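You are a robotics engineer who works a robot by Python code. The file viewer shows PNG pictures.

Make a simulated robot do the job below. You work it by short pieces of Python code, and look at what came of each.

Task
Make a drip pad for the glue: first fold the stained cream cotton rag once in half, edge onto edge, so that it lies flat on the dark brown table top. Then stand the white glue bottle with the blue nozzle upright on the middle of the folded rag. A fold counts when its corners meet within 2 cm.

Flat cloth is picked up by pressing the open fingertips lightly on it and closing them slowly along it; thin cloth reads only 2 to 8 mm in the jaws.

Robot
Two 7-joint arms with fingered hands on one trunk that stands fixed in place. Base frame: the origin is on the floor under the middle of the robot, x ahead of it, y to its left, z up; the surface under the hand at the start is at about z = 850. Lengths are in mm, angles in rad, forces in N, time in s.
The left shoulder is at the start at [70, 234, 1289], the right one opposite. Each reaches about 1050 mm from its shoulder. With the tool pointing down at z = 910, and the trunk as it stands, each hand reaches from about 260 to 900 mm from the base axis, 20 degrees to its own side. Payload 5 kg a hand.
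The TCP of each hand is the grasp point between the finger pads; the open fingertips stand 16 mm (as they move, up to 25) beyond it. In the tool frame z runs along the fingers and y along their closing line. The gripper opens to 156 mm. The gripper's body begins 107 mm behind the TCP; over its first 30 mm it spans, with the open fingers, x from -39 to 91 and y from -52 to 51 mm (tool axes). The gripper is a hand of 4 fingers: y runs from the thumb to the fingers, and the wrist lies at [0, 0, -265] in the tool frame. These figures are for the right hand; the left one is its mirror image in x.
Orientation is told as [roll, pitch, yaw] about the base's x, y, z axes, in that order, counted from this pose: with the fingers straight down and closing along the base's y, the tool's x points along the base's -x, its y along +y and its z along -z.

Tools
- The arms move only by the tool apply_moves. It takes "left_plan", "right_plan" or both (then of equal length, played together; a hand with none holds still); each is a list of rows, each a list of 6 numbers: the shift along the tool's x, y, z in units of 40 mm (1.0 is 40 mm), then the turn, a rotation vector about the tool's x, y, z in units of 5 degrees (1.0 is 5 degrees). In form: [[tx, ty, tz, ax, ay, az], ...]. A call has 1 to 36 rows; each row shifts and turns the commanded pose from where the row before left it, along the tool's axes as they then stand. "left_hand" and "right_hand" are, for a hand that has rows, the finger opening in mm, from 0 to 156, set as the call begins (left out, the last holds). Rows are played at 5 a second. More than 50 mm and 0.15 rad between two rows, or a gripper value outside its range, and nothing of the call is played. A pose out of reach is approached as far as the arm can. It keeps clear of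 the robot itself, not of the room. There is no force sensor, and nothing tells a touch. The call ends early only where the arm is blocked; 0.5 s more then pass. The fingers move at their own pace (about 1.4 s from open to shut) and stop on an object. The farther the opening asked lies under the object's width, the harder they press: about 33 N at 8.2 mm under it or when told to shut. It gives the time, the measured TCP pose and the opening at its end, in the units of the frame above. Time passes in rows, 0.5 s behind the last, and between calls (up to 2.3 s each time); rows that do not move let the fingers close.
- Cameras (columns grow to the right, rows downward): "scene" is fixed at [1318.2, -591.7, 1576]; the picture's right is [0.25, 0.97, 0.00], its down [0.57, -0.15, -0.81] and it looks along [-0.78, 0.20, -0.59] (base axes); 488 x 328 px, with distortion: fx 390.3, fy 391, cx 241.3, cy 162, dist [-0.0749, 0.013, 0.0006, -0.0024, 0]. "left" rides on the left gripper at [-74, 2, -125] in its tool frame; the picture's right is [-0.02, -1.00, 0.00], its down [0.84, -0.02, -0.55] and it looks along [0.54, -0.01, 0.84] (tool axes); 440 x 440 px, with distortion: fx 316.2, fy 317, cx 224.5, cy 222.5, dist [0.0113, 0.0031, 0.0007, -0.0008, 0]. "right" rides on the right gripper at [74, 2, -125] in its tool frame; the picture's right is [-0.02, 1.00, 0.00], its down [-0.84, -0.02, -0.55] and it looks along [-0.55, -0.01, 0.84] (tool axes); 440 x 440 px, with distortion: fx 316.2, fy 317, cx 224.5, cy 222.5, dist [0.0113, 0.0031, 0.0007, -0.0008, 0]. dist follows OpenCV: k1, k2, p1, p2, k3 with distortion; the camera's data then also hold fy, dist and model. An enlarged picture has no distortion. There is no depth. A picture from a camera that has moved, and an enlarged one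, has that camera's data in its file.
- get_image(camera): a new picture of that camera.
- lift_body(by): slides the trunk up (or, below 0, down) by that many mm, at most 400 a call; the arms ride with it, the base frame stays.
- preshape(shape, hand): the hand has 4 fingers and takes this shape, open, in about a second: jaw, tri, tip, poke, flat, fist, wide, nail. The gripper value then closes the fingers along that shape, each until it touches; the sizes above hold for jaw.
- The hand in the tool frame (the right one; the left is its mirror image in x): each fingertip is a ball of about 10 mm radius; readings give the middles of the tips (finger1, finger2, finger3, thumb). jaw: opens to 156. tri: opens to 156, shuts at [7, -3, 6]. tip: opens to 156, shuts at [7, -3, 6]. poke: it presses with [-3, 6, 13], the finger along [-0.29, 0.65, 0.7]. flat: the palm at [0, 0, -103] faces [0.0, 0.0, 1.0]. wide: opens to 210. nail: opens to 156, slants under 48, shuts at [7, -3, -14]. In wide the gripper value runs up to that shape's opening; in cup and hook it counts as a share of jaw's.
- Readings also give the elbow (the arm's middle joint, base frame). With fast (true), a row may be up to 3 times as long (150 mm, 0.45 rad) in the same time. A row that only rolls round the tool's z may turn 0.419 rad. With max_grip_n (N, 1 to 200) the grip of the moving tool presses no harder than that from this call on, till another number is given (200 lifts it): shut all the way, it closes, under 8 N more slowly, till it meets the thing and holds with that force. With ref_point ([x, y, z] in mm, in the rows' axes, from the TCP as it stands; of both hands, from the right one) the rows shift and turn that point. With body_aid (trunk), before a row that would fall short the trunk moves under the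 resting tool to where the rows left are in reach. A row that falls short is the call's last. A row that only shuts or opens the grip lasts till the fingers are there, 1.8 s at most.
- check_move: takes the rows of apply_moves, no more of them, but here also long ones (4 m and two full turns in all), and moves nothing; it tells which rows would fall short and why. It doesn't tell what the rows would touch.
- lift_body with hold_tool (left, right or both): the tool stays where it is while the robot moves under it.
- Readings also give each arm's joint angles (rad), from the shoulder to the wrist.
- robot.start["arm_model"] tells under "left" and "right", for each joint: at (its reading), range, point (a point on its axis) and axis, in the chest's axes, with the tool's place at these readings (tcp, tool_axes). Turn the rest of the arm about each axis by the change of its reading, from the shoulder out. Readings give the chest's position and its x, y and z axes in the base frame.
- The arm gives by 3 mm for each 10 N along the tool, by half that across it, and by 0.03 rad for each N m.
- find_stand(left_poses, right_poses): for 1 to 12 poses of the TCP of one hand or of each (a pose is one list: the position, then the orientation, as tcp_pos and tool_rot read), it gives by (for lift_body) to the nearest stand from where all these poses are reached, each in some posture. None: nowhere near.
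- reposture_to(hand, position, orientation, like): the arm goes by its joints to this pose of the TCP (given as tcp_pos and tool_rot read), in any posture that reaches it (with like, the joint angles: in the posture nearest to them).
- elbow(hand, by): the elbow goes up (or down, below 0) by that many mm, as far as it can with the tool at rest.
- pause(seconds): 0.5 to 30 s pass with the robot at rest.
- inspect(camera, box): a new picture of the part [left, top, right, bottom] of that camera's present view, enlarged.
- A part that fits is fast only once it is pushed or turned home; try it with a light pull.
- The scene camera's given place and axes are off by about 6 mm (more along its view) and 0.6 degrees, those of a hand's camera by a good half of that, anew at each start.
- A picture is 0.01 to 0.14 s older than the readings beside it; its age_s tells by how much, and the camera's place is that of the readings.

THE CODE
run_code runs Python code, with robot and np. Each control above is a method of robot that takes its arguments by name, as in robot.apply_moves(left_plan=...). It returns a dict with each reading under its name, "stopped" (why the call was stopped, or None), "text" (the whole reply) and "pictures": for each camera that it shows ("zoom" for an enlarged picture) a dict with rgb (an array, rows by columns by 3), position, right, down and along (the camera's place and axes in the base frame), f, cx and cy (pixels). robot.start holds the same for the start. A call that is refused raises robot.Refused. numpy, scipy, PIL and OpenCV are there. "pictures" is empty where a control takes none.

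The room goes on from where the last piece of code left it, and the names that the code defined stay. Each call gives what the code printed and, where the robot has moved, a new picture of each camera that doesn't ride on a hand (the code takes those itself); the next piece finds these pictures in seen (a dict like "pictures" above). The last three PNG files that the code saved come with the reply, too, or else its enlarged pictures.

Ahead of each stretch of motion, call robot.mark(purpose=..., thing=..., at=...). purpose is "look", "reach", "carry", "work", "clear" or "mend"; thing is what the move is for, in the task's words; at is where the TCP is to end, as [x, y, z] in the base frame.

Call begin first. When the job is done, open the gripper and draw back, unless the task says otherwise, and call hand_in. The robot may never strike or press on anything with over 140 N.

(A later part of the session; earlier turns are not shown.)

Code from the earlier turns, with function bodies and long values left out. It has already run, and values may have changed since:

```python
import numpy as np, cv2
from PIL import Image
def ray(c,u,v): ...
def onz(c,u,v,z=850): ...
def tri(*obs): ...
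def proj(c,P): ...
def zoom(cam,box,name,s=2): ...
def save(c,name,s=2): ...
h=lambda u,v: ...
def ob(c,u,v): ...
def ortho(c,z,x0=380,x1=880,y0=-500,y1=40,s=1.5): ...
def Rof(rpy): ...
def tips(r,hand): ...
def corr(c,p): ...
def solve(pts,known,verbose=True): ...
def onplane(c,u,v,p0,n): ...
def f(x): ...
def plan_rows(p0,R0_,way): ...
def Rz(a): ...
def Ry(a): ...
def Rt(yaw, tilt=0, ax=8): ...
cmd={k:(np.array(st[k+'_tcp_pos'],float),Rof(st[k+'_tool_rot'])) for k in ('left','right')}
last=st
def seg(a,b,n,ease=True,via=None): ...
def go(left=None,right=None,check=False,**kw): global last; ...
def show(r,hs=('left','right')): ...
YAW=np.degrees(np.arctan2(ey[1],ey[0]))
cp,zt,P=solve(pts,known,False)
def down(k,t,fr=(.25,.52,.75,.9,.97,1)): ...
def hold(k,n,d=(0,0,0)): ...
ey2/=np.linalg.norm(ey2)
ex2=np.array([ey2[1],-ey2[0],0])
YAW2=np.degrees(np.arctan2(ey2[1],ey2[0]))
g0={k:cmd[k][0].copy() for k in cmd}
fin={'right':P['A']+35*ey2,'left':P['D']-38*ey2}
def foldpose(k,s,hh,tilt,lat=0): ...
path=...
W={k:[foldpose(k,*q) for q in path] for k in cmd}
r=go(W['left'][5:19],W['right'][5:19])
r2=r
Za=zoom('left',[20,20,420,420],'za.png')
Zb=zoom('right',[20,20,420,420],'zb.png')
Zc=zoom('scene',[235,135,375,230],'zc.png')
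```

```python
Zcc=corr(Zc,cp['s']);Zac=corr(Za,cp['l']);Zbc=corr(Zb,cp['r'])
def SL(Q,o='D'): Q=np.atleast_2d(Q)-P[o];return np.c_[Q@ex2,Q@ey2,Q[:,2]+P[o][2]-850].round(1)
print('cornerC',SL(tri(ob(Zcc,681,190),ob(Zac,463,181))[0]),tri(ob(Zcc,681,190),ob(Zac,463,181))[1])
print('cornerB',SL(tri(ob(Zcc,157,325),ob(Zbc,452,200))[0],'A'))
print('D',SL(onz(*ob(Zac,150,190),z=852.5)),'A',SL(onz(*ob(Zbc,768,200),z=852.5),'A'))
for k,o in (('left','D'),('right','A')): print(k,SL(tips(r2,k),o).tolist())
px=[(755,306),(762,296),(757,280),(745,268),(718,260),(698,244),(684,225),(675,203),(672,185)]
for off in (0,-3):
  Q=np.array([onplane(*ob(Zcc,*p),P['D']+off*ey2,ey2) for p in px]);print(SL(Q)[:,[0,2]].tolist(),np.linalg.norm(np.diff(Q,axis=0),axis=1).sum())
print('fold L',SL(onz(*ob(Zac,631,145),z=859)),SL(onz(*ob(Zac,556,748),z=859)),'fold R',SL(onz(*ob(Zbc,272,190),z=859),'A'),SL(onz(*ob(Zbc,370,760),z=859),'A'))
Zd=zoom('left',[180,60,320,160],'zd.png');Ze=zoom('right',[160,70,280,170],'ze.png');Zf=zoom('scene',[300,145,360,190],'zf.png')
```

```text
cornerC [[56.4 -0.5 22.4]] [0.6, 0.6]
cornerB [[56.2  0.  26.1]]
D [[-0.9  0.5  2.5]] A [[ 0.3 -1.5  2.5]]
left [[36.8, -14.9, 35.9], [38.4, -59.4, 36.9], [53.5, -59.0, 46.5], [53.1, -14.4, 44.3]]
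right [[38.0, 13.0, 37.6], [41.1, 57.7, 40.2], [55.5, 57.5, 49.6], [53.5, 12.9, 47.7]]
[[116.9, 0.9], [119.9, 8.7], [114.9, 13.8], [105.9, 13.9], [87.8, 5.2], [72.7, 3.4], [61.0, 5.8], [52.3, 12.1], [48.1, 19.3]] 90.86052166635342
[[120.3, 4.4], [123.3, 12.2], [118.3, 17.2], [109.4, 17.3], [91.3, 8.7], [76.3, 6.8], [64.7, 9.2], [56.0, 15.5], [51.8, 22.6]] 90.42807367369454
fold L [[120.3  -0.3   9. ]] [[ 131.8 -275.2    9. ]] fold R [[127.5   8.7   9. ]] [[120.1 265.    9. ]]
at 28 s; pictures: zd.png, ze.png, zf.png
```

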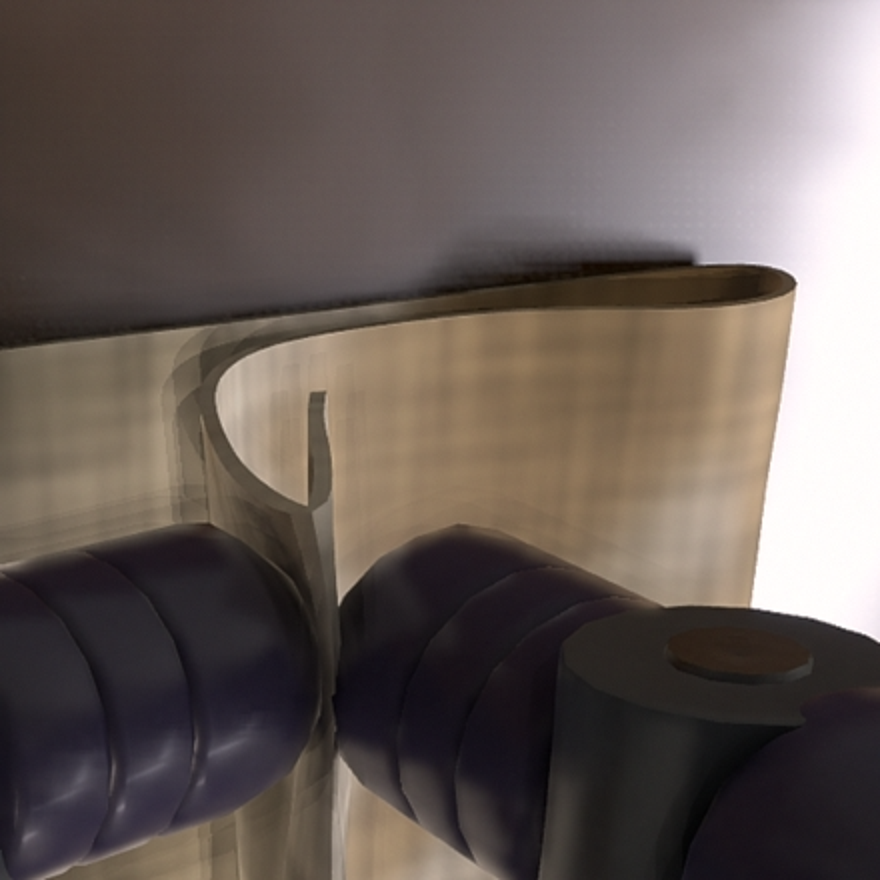

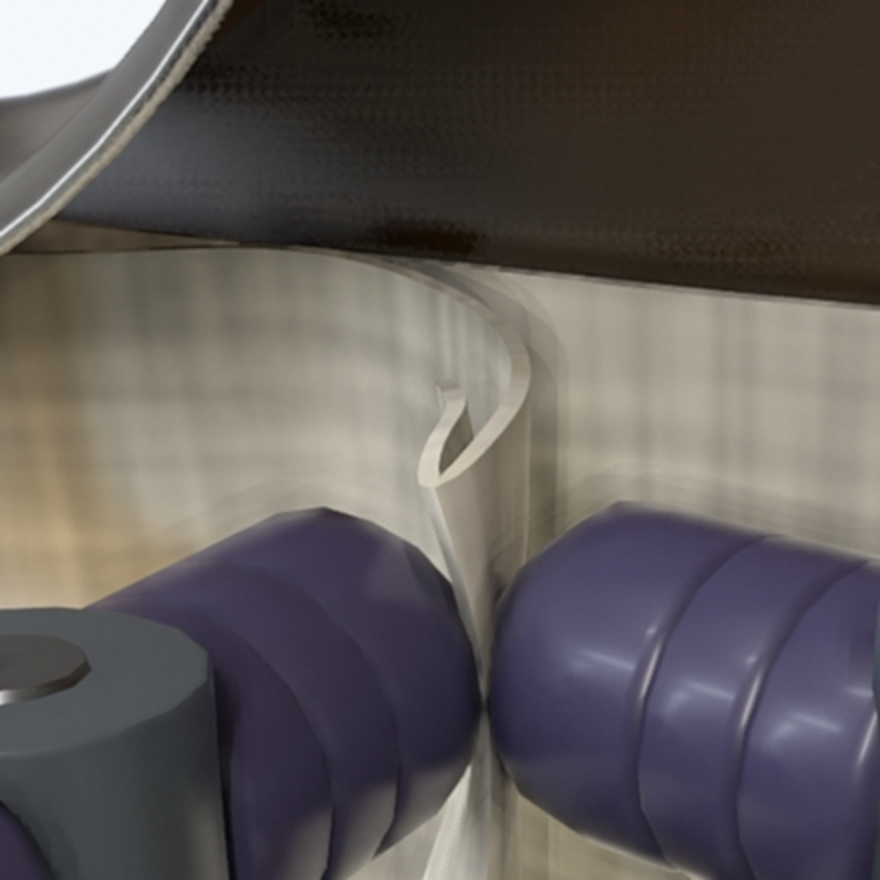

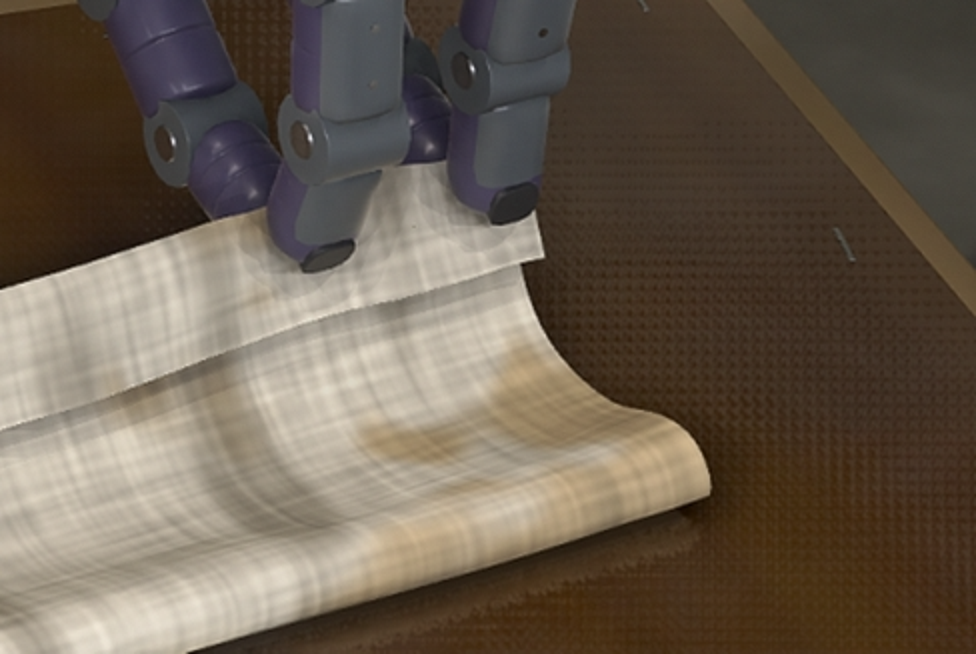

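```python
wl=[foldpose('left',*q) for q in [(39,37,35,0),(32,33,35,0),(27,30,35,0)]]
wr=[foldpose('right',*q) for q in [(39,36,35,0),(32,32,35,0),(27,29,35,0)]]
r=go(wl,wr);r3=r
Za=zoom('left',[70,40,350,300],'za.png');Zb=zoom('right',[110,40,390,300],'zb.png');Zc=zoom('scene',[235,135,375,230],'zc.png')
for k,o in (('left','D'),('right','A')): print(k,SL(tips(r,k),o).tolist())
```

```text
t 31.3 stopped None
left tcp [446.2, -123.8, 884.8] err [-0.2 -0.4 -0.9] rot [-0.614, -0.002, 1.713] w 0.0 
   tips [[-22.0, 10.8, 6.9], [22.5, 8.8, 7.0], [22.0, -9.1, 7.5], [-22.6, -7.4, 9.0]] z [873.  874.  883.9 881.8]
right tcp [474.3, -307.0, 884.6] err [ 1.3 -0.4 -0.1] rot [-0.612, 0.0, 1.713] w 0.0 
   tips [[22.1, 10.5, 7.8], [-22.6, 6.5, 7.2], [-22.7, -11.9, 8.4], [22.2, -8.0, 8.1]] z [872.2 875.  884.6 882.6]
left [[17.8, -16.4, 23.0], [19.4, -60.9, 24.0], [34.4, -60.4, 33.9], [33.9, -15.8, 31.8]]
right [[20.1, 12.3, 22.2], [23.1, 57.0, 25.0], [38.8, 57.1, 34.6], [35.4, 12.2, 32.6]]
at 34 s; pictures: scene, za.png, zb.png, zc.png
```

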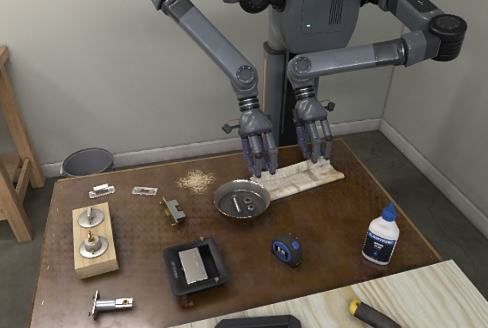

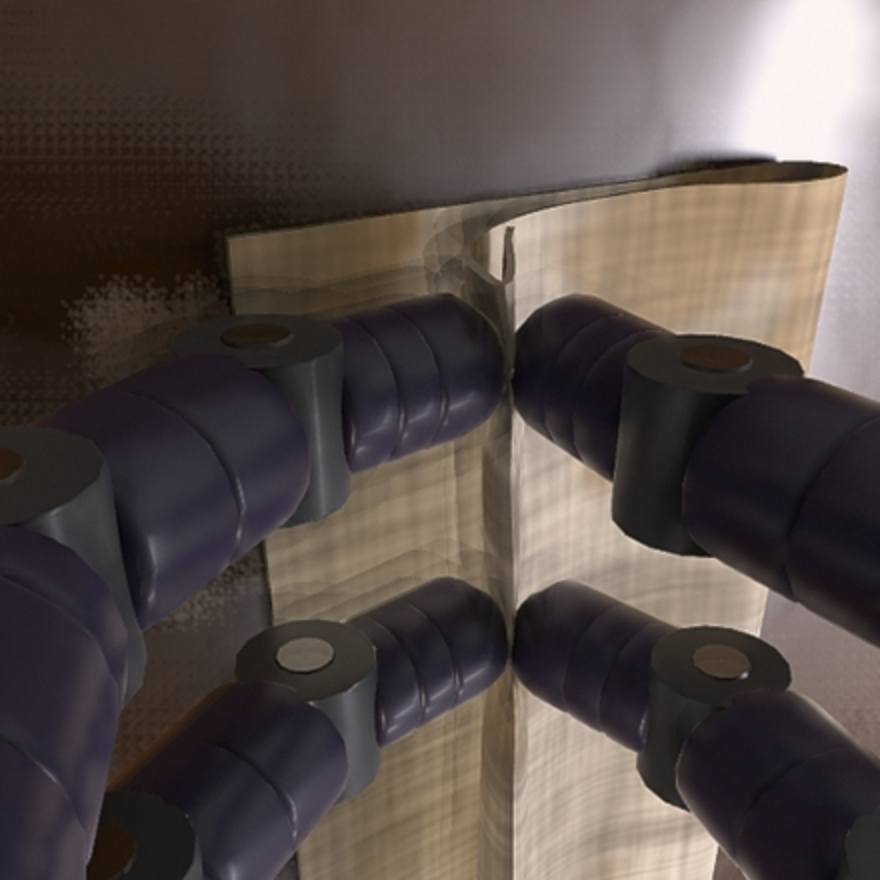

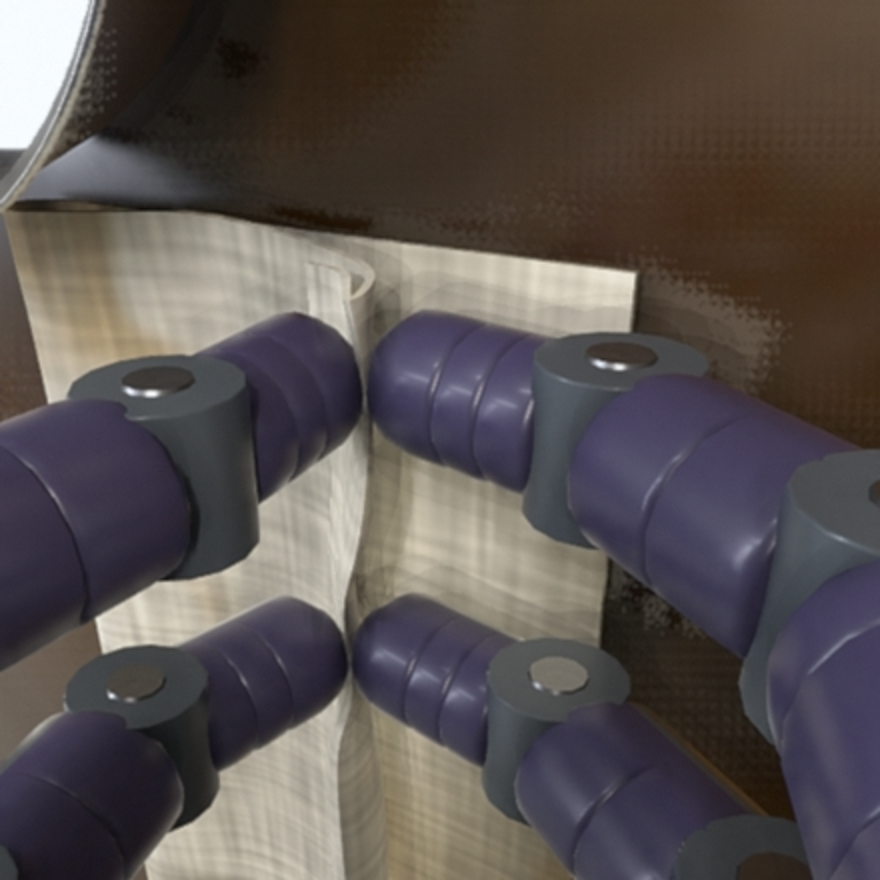

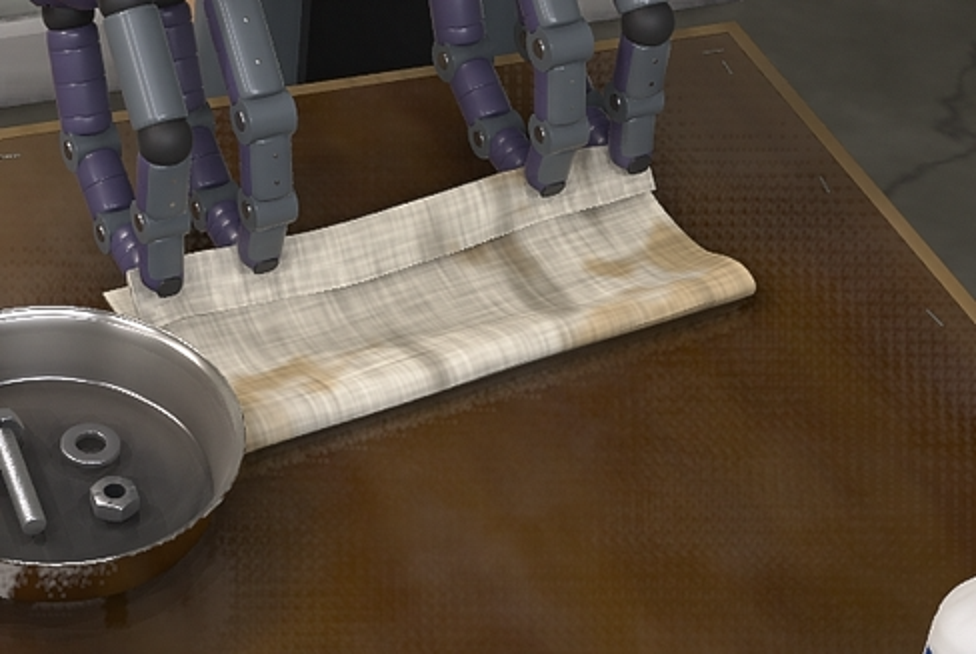

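```python
def rel(k,lst): return [(cmd[k][0]+ds*ex2+[0,0,dz],cmd[k][1]) for ds,dz in lst]
lst=[(0,8),(-3,14),(-8,18),(-15,21),(-24,25),(-32,30)]
wl=rel('left',lst);wr=rel('right',lst)
go(wl,wr,check=True)
robot.mark(purpose='clear',thing='stained cream cotton rag',at=[float(a) for a in wr[-1][0]])
r=go(wl,wr,left_hand=50,right_hand=50);r4=r
Za=zoom('left',[70,40,400,350],'za.png');Zb=zoom('right',[50,40,390,350],'zb.png');Zc=zoom('scene',[235,135,375,230],'zc.png')
for k,o in (('left','D'),('right','A')): print(k,SL(tips(r,k),o).tolist())
```

```text
left_plan 6 max step 9.8 0.0
right_plan 6 max step 9.8 0.0
every row is in reach
left fingertips at the last pose, as now bent (base frame): [[406.0, -106.0, 904.0], [414.0, -149.0, 905.0], [429.0, -147.0, 915.0], [422.0, -104.0, 914.0]]
right fingertips at the last pose, as now bent (base frame): [[441.0, -334.0, 903.0], [438.0, -290.0, 905.0], [453.0, -288.0, 916.0], [456.0, -332.0, 913.0]]
t 37.3 stopped None
left tcp [414.7, -126.5, 915.0] err [-0.   1.4 -0.7] rot [-0.614, 0.0, 1.713] w 51.0 
   tips [[-22.0, 34.8, 5.9], [22.1, 34.9, 6.9], [22.6, -33.6, 6.7], [-22.0, -34.2, 5.6]] z [890.1 889.3 928.9 930.1]
right tcp [440.9, -312.1, 915.2] err [-0.5 -0.9  0.5] rot [-0.608, 0.001, 1.712] w 49.2 
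   tips [[22.2, 34.1, 5.8], [-22.2, 33.8, 7.1], [-22.0, -33.4, 6.2], [22.2, -34.2, 6.7]] z [891.  890.  929.2 929.3]
left [[-34.0, -14.5, 40.1], [-33.5, -58.6, 39.3], [22.4, -59.2, 78.9], [22.3, -14.6, 80.1]]
right [[-34.3, 12.0, 41.0], [-33.2, 56.4, 40.0], [21.4, 56.1, 79.2], [22.3, 11.9, 79.3]]
at 37 s; pictures: scene, za.png, zb.png, zc.png
```

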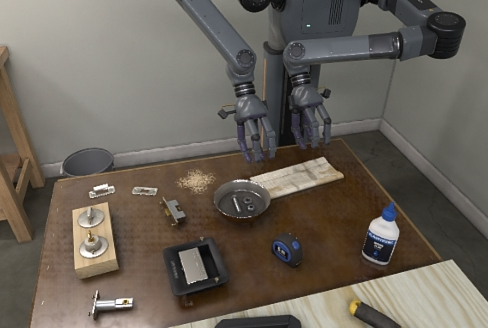

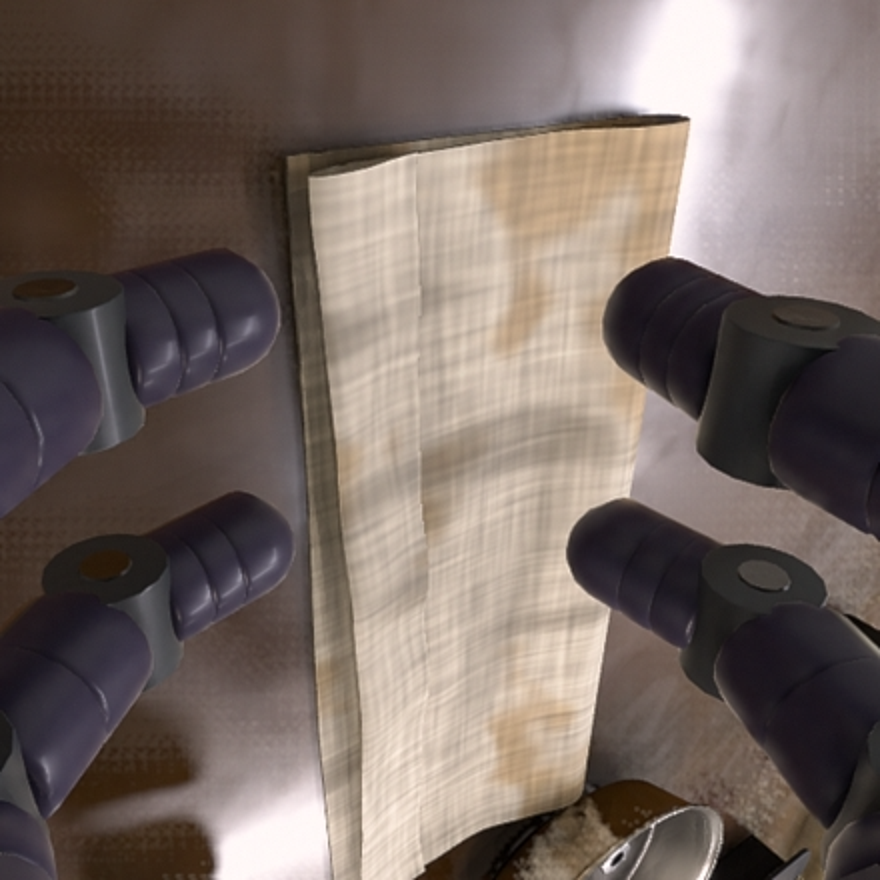

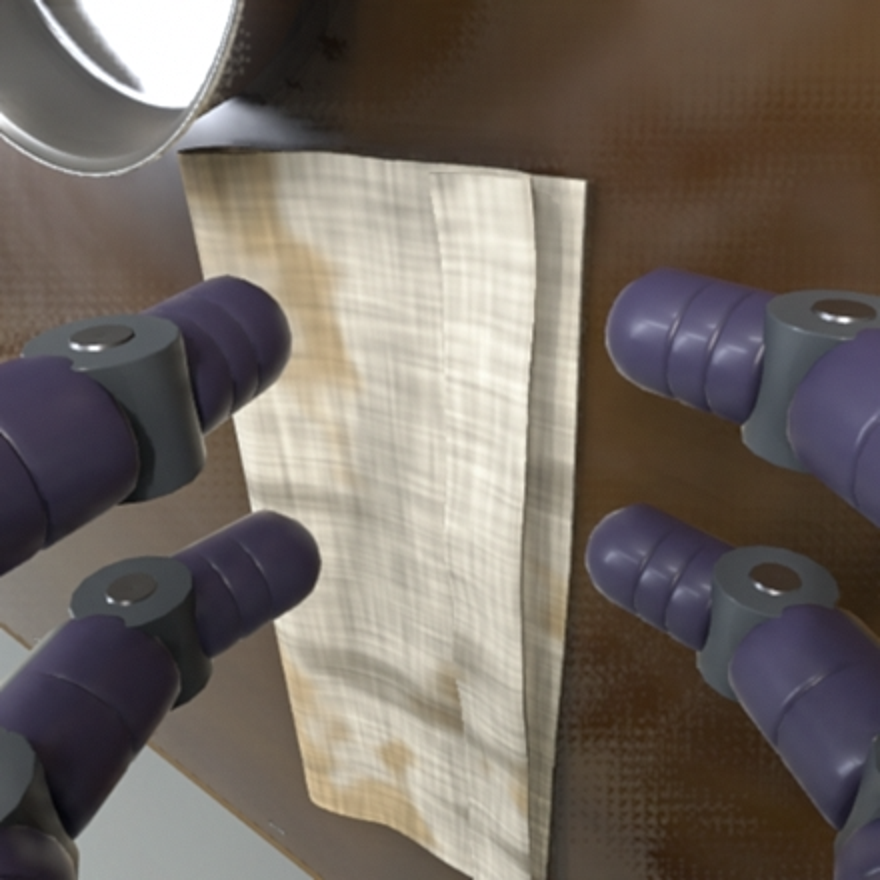

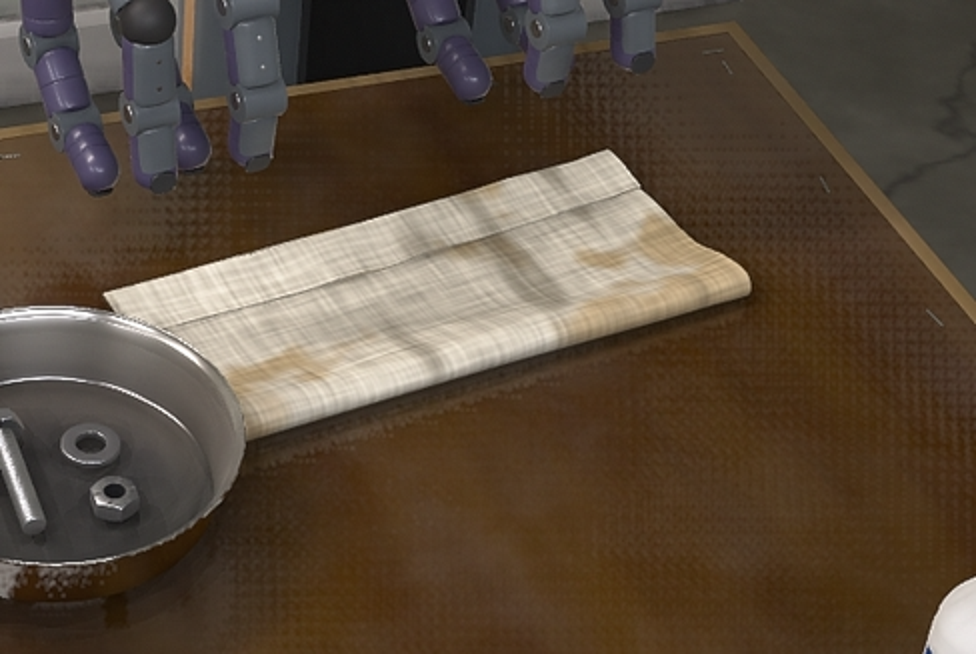

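```python
Zcc=corr(Zc,cp['s']);Zac=corr(Za,cp['l']);Zbc=corr(Zb,cp['r'])
print('D',SL(onz(*ob(Zac,287,156),z=852.5)),'A',SL(onz(*ob(Zbc,586,180),z=852.5),'A'))
t=tri(ob(Zcc,641,187),ob(Zac,416,153));print('cornerC',SL(t[0]),t[1])
t=tri(ob(Zcc,609,150),ob(Zac,310,177));print('creaseL',SL(t[0]),t[1])
t=tri(ob(Zac,425,873),ob(Zbc,432,174));print('cornerB',SL(t[0],'A'),t[1],SL(onz(*ob(Zbc,432,174),z=856),'A'))
print('creaseR',SL(onz(*ob(Zbc,530,175),z=860),'A'))
print('fold L',SL(onz(*ob(Zac,690,120),z=859)),'fold R',SL(onz(*ob(Zbc,180,152),z=859),'A'))
for p in [(420,300),(422,450),(428,600),(427,720),(422,820)]: print(SL(onz(*ob(Zac,*p),z=856)))
for p in [(441,300),(445,450),(447,550),(460,700)]: print(SL(onz(*ob(Zbc,*p),z=856),'A'))
Zd=zoom('left',[165,80,255,140],'zd.png');Ze=zoom('right',[195,75,290,140],'ze.png');Zf=zoom('scene',[300,148,352,185],'zf.png')
```

```text
D [[0.9 0.5 2.5]] A [[ 0.8 -0.6  2.5]]
cornerC [[29.4 -1.3  5.9]] [0.7, 0.7]
creaseL [[ 2.4 -2.4  9. ]] [0.1, 0.1]
cornerB [[38.   0.7  7.8]] [1.8, 1.8] [[37.2  0.8  6. ]]
creaseR [[ 9.7 -2.  10. ]]
fold L [[114.4   0.7   9. ]] fold R [[119.7   1.8   9. ]]
[[ 31.9 -33.2   6. ]]
[[ 33.9 -73.8   6. ]]
[[  37.8 -125.8    6. ]]
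[[  39.4 -177.4    6. ]]
[[  39.2 -228.9    6. ]]
[[35.7 29.3  6. ]]
[[35.9 70.5  6. ]]
[[ 36.2 103.5   6. ]]
[[ 32.8 162.3   6. ]]
at 37 s; pictures: zd.png, ze.png, zf.png
```

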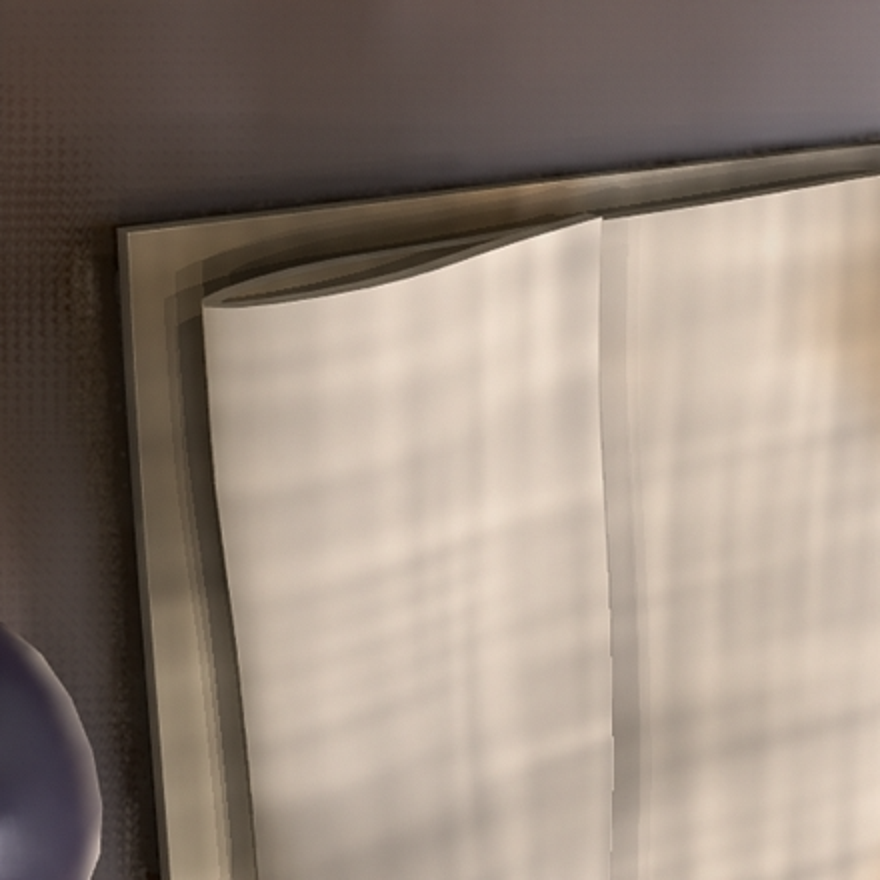

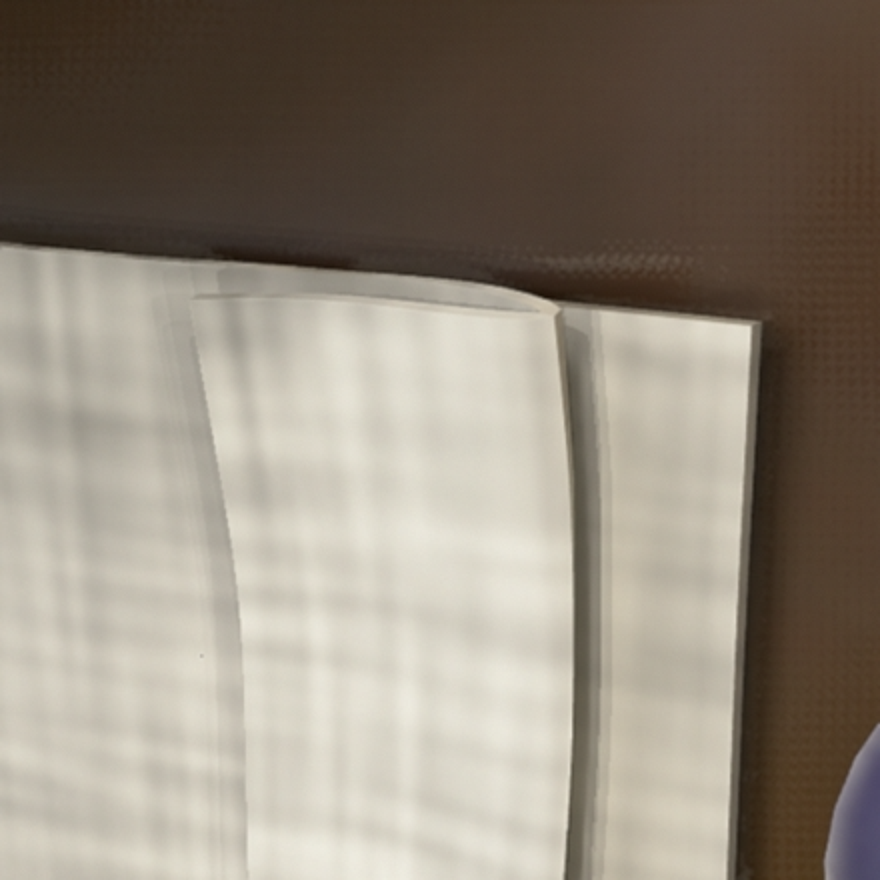

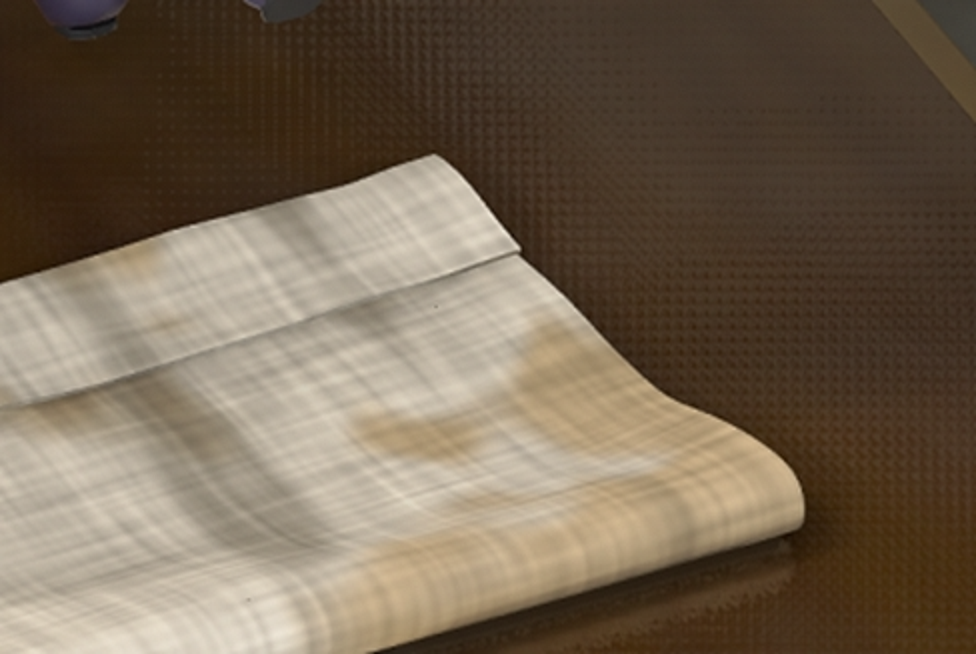

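```python
org={'right':P['A']*[1,1,0]+46*ey2,'left':P['D']*[1,1,0]-46*ey2}
WF=70
def Fpose(k,s,z,tilt=-3,w=None,lat=0):
    w=WF if w is None else w
    R=Rt(YAW2,tilt,YAW2-90);F=org[k]+s*ex2+lat*ey2+[0,0,z]
    return (F-R@np.array([0,-(w/2+10),6.2]),R)
s0={'left':55,'right':58}
tg={k:Fpose(k,s0[k],870) for k in cmd}
W={k:seg(cmd[k],tg[k],8,via=tg[k][0]+[-3,0,38]) for k in cmd}
for k in cmd: print([SL(p+R@np.array([0,45,6.2]),'D')[0,2] for p,R in W[k]])
go(W['left'],W['right'],check=True)
```

```text
[np.float64(36.6), np.float64(38.3), np.float64(39.1), np.float64(38.5), np.float64(36.1), np.float64(32.3), np.float64(28.2), np.float64(24.7)]
[np.float64(35.7), np.float64(37.6), np.float64(38.7), np.float64(38.2), np.float64(36.0), np.float64(32.3), np.float64(28.2), np.float64(24.7)]
left_plan 8 max step 8.2 0.105
right_plan 8 max step 8.1 0.105
every row is in reach
left fingertips at the last pose, as now bent (base frame): [[397.0, -115.0, 875.0], [403.0, -159.0, 875.0], [471.0, -149.0, 871.0], [466.0, -105.0, 871.0]]
right fingertips at the last pose, as now bent (base frame): [[431.0, -324.0, 875.0], [425.0, -281.0, 874.0], [493.0, -271.0, 871.0], [499.0, -315.0, 870.0]]
at 37 s; pictures: scene
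```

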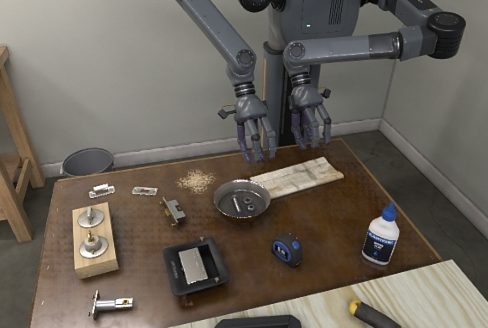

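```python
robot.mark(purpose='mend',thing='turned-back hem of the stained cream cotton rag',at=[float(a) for a in tg['right'][0]])
r=go(W['left'],W['right'],left_hand=WF,right_hand=WF);r5=r
def look():
    global Za,Zb,Zc,Zac,Zbc,Zcc
    Za=zoom('left',[110,30,400,320],'za.png');Zb=zoom('right',[50,30,340,320],'zb.png');Zc=zoom('scene',[235,135,375,230],'zc.png')
    Zcc=corr(Zc,cp['s']);Zac=corr(Za,cp['l']);Zbc=corr(Zb,cp['r'])
    for k,o in (('left','D'),('right','A')): print(k,SL(tips(last,k),o).tolist())
look()
```

```text
t 39.4 stopped None
left tcp [435.2, -131.6, 880.1] err [0.  1.5 1.6] rot [0.056, 0.005, 1.713] w 70.0 
   tips [[-22.3, 43.8, 6.5], [22.9, 43.9, 6.4], [21.6, -44.6, 6.0], [-21.8, -44.6, 6.1]] z [876.  876.3 871.7 871.4]
right tcp [461.2, -296.9, 879.5] err [-0.7  0.2  1. ] rot [0.05, 0.001, 1.711] w 69.1 
   tips [[21.5, 43.2, 6.4], [-22.0, 43.6, 6.9], [-21.2, -44.0, 6.1], [21.5, -44.2, 7.2]] z [875.3 874.8 871.2 870.1]
left [[-33.4, -22.2, 26.0], [-33.6, -67.4, 26.3], [54.8, -66.3, 21.7], [54.8, -22.9, 21.4]]
right [[-30.8, 24.9, 25.3], [-31.1, 68.4, 24.8], [56.4, 67.4, 21.2], [56.4, 24.6, 20.1]]
at 39 s; pictures: scene, za.png, zb.png, zc.png
```

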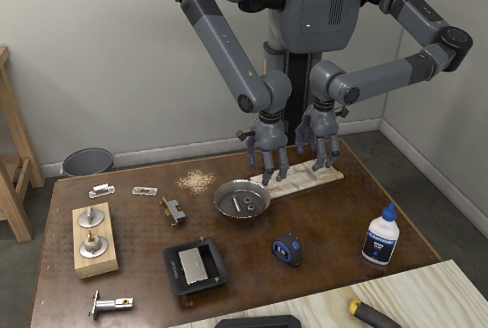

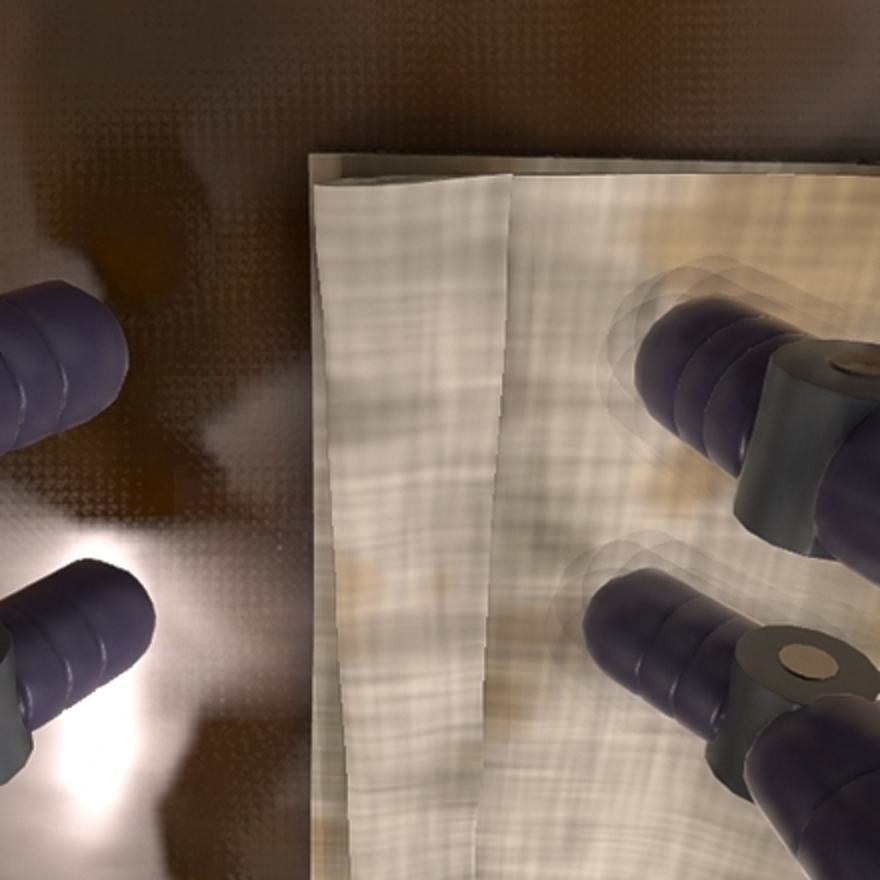

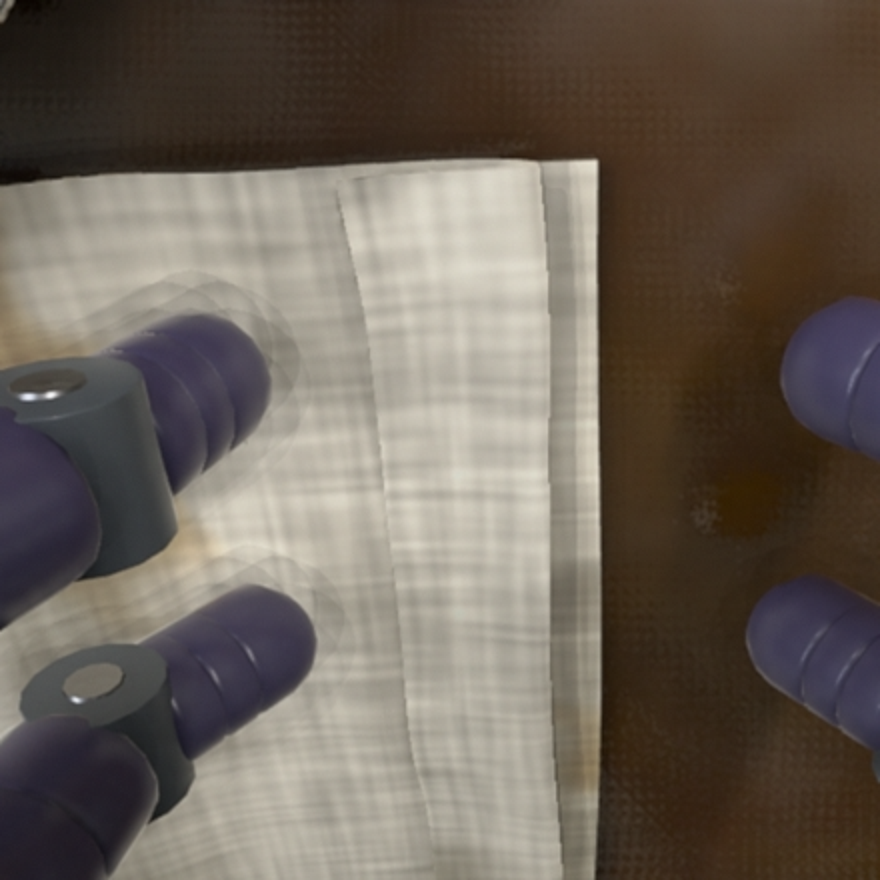

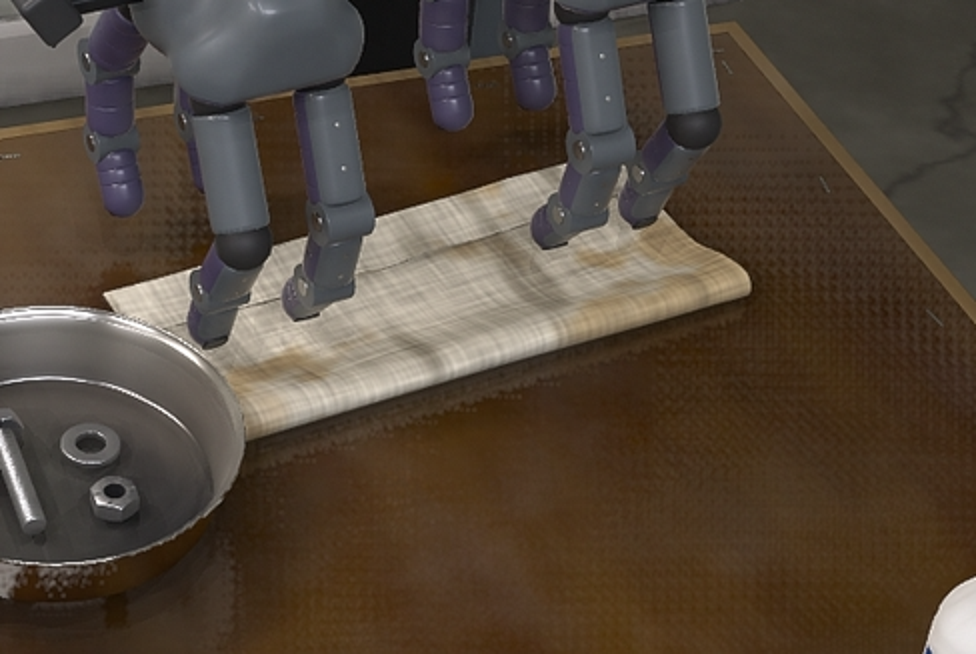

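```python
zc={'left':861.3,'right':862.0}
W={k:[Fpose(k,s0[k]+ds,z) for ds,z in [(0,865),(0,zc[k]+.5),(0,zc[k]),(3,zc[k]),(7,zc[k]),(11,zc[k])]] for k in cmd}
r=go(W['left'],W['right']);look()
for z,k,o in ((Za,'l','D'),(Zb,'r','A')): print(o,proj(corr(z,cp[k]),P[o])*2+.5)
```

```text
t 41.1 stopped None
left tcp [444.6, -130.0, 870.3] err [-1.5  1.5  0.5] rot [0.048, 0.007, 1.713] w 68.7 
   tips [[-22.3, 43.8, 6.5], [22.9, 43.9, 6.4], [21.6, -44.6, 6.0], [-22.3, -44.1, 7.3]] z [865.8 866.2 862.3 860.7]
right tcp [472.8, -295.9, 873.0] err [-0.  -0.4  2.5] rot [0.049, 0.0, 1.714] w 69.1 
   tips [[21.5, 43.2, 6.4], [-22.0, 43.6, 6.9], [-21.2, -44.0, 6.1], [21.5, -44.2, 7.2]] z [868.7 868.2 864.8 863.6]
left [[-23.9, -22.0, 15.8], [-24.0, -67.2, 16.2], [64.4, -66.0, 12.3], [63.9, -22.1, 10.7]]
right [[-19.1, 24.1, 18.7], [-19.5, 67.6, 18.2], [68.0, 66.8, 14.8], [68.1, 24.1, 13.6]]
D [[238.09403682 163.93642405]]
A [[690.49186254 178.02256861]]
at 41 s; pictures: scene, za.png, zb.png, zc.png
```

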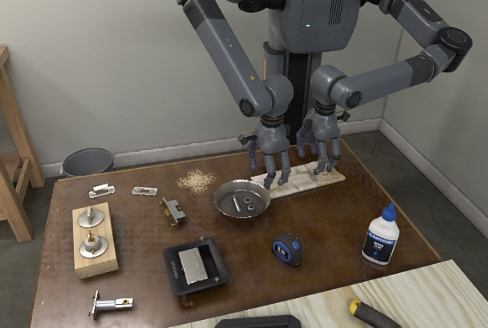

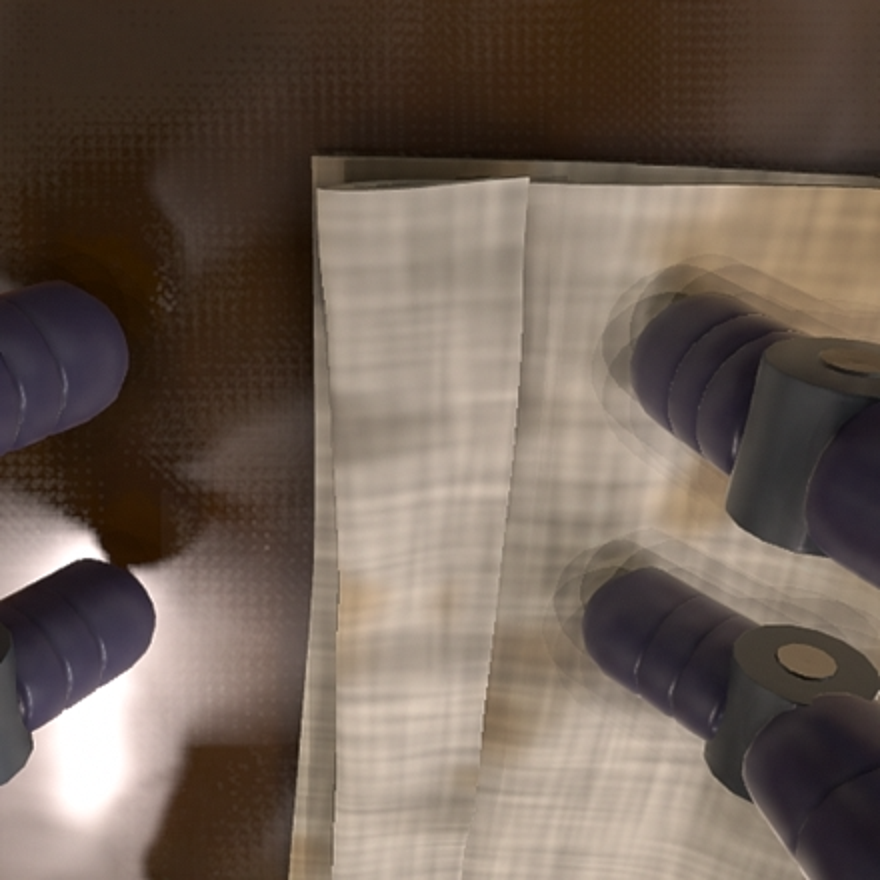

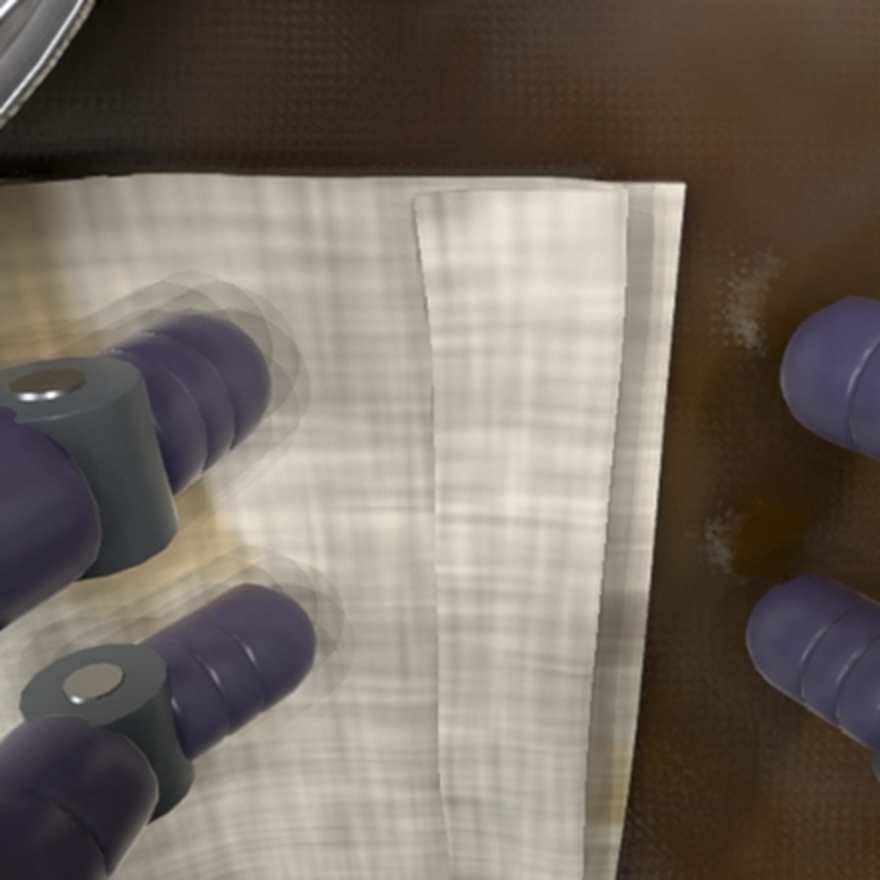

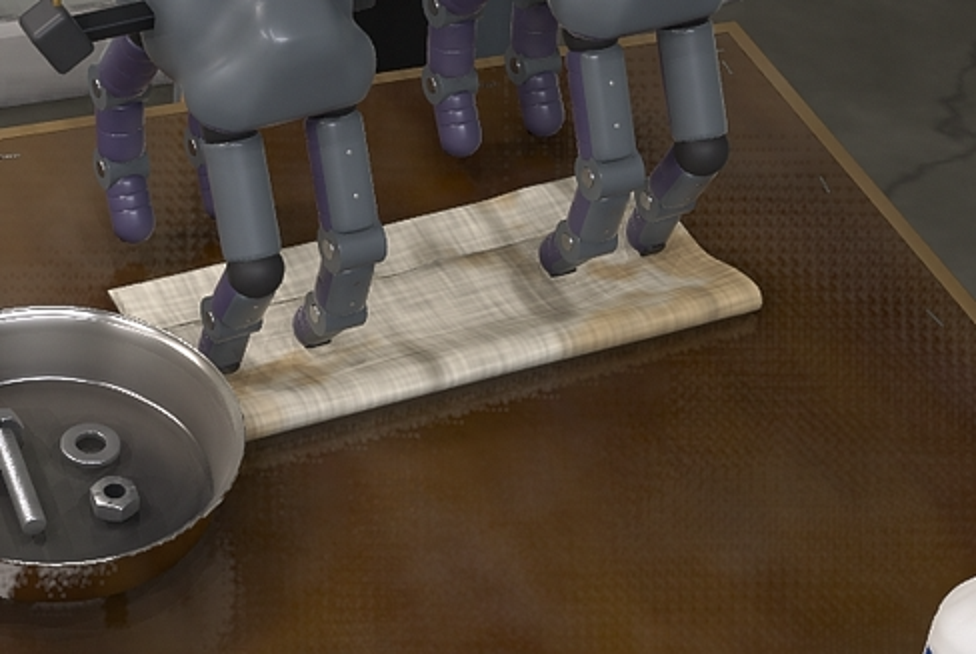

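```python
def sl_ortho(c,z,s0=-20,s1=150,l0=-20,l1=280,k=3):
    ss=np.arange(s0,s1,1/k);ll=np.arange(l0,l1,1/k);S,Lq=np.meshgrid(ss,ll,indexing='ij')
    Q=P['A']*[1,1,0]+S[...,None]*ex2+Lq[...,None]*ey2+[0,0,z]
    uv=proj(c,Q.reshape(-1,3)).reshape(S.shape+(2,)).astype(np.float32)
    im=np.ascontiguousarray(cv2.remap(c['rgb'],uv[...,0],uv[...,1],cv2.INTER_CUBIC))
    for s in range(int(np.ceil(s0/10)*10),s1,10):
        cv2.putText(im,str(s),(2,int((s-s0)*k)+4),0,.35,(0,255,0))
        for l in range(int(np.ceil(l0/20)*20),l1,20): cv2.circle(im,(int(round((l-l0)*k)),int(round((s-s0)*k))),1,(255,0,0),-1)
    for l in range(int(np.ceil(l0/20)*20),l1,20): cv2.putText(im,str(l),(int((l-l0)*k)-8,10),0,.35,(0,255,0))
    return im
def orth(z=854,s1=70,name='o.png'):
    global ZL,ZR
    ZL=corr(robot.inspect(camera='left',box=[50,50,390,390])['pictures']['zoom'],cp['l']);ZR=corr(robot.inspect(camera='right',box=[50,50,390,390])['pictures']['zoom'],cp['r'])
    Image.fromarray(np.vstack([sl_ortho(ZL,z,s1=s1,k=4),sl_ortho(ZR,z,s1=s1,k=4)])).save(name)
Zd=zoom('left',[180,70,300,190],'zd.png');Ze=zoom('right',[170,70,300,200],'ze.png')
orth()
```

```text
at 41 s; pictures: zd.png, ze.png, o.png
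```

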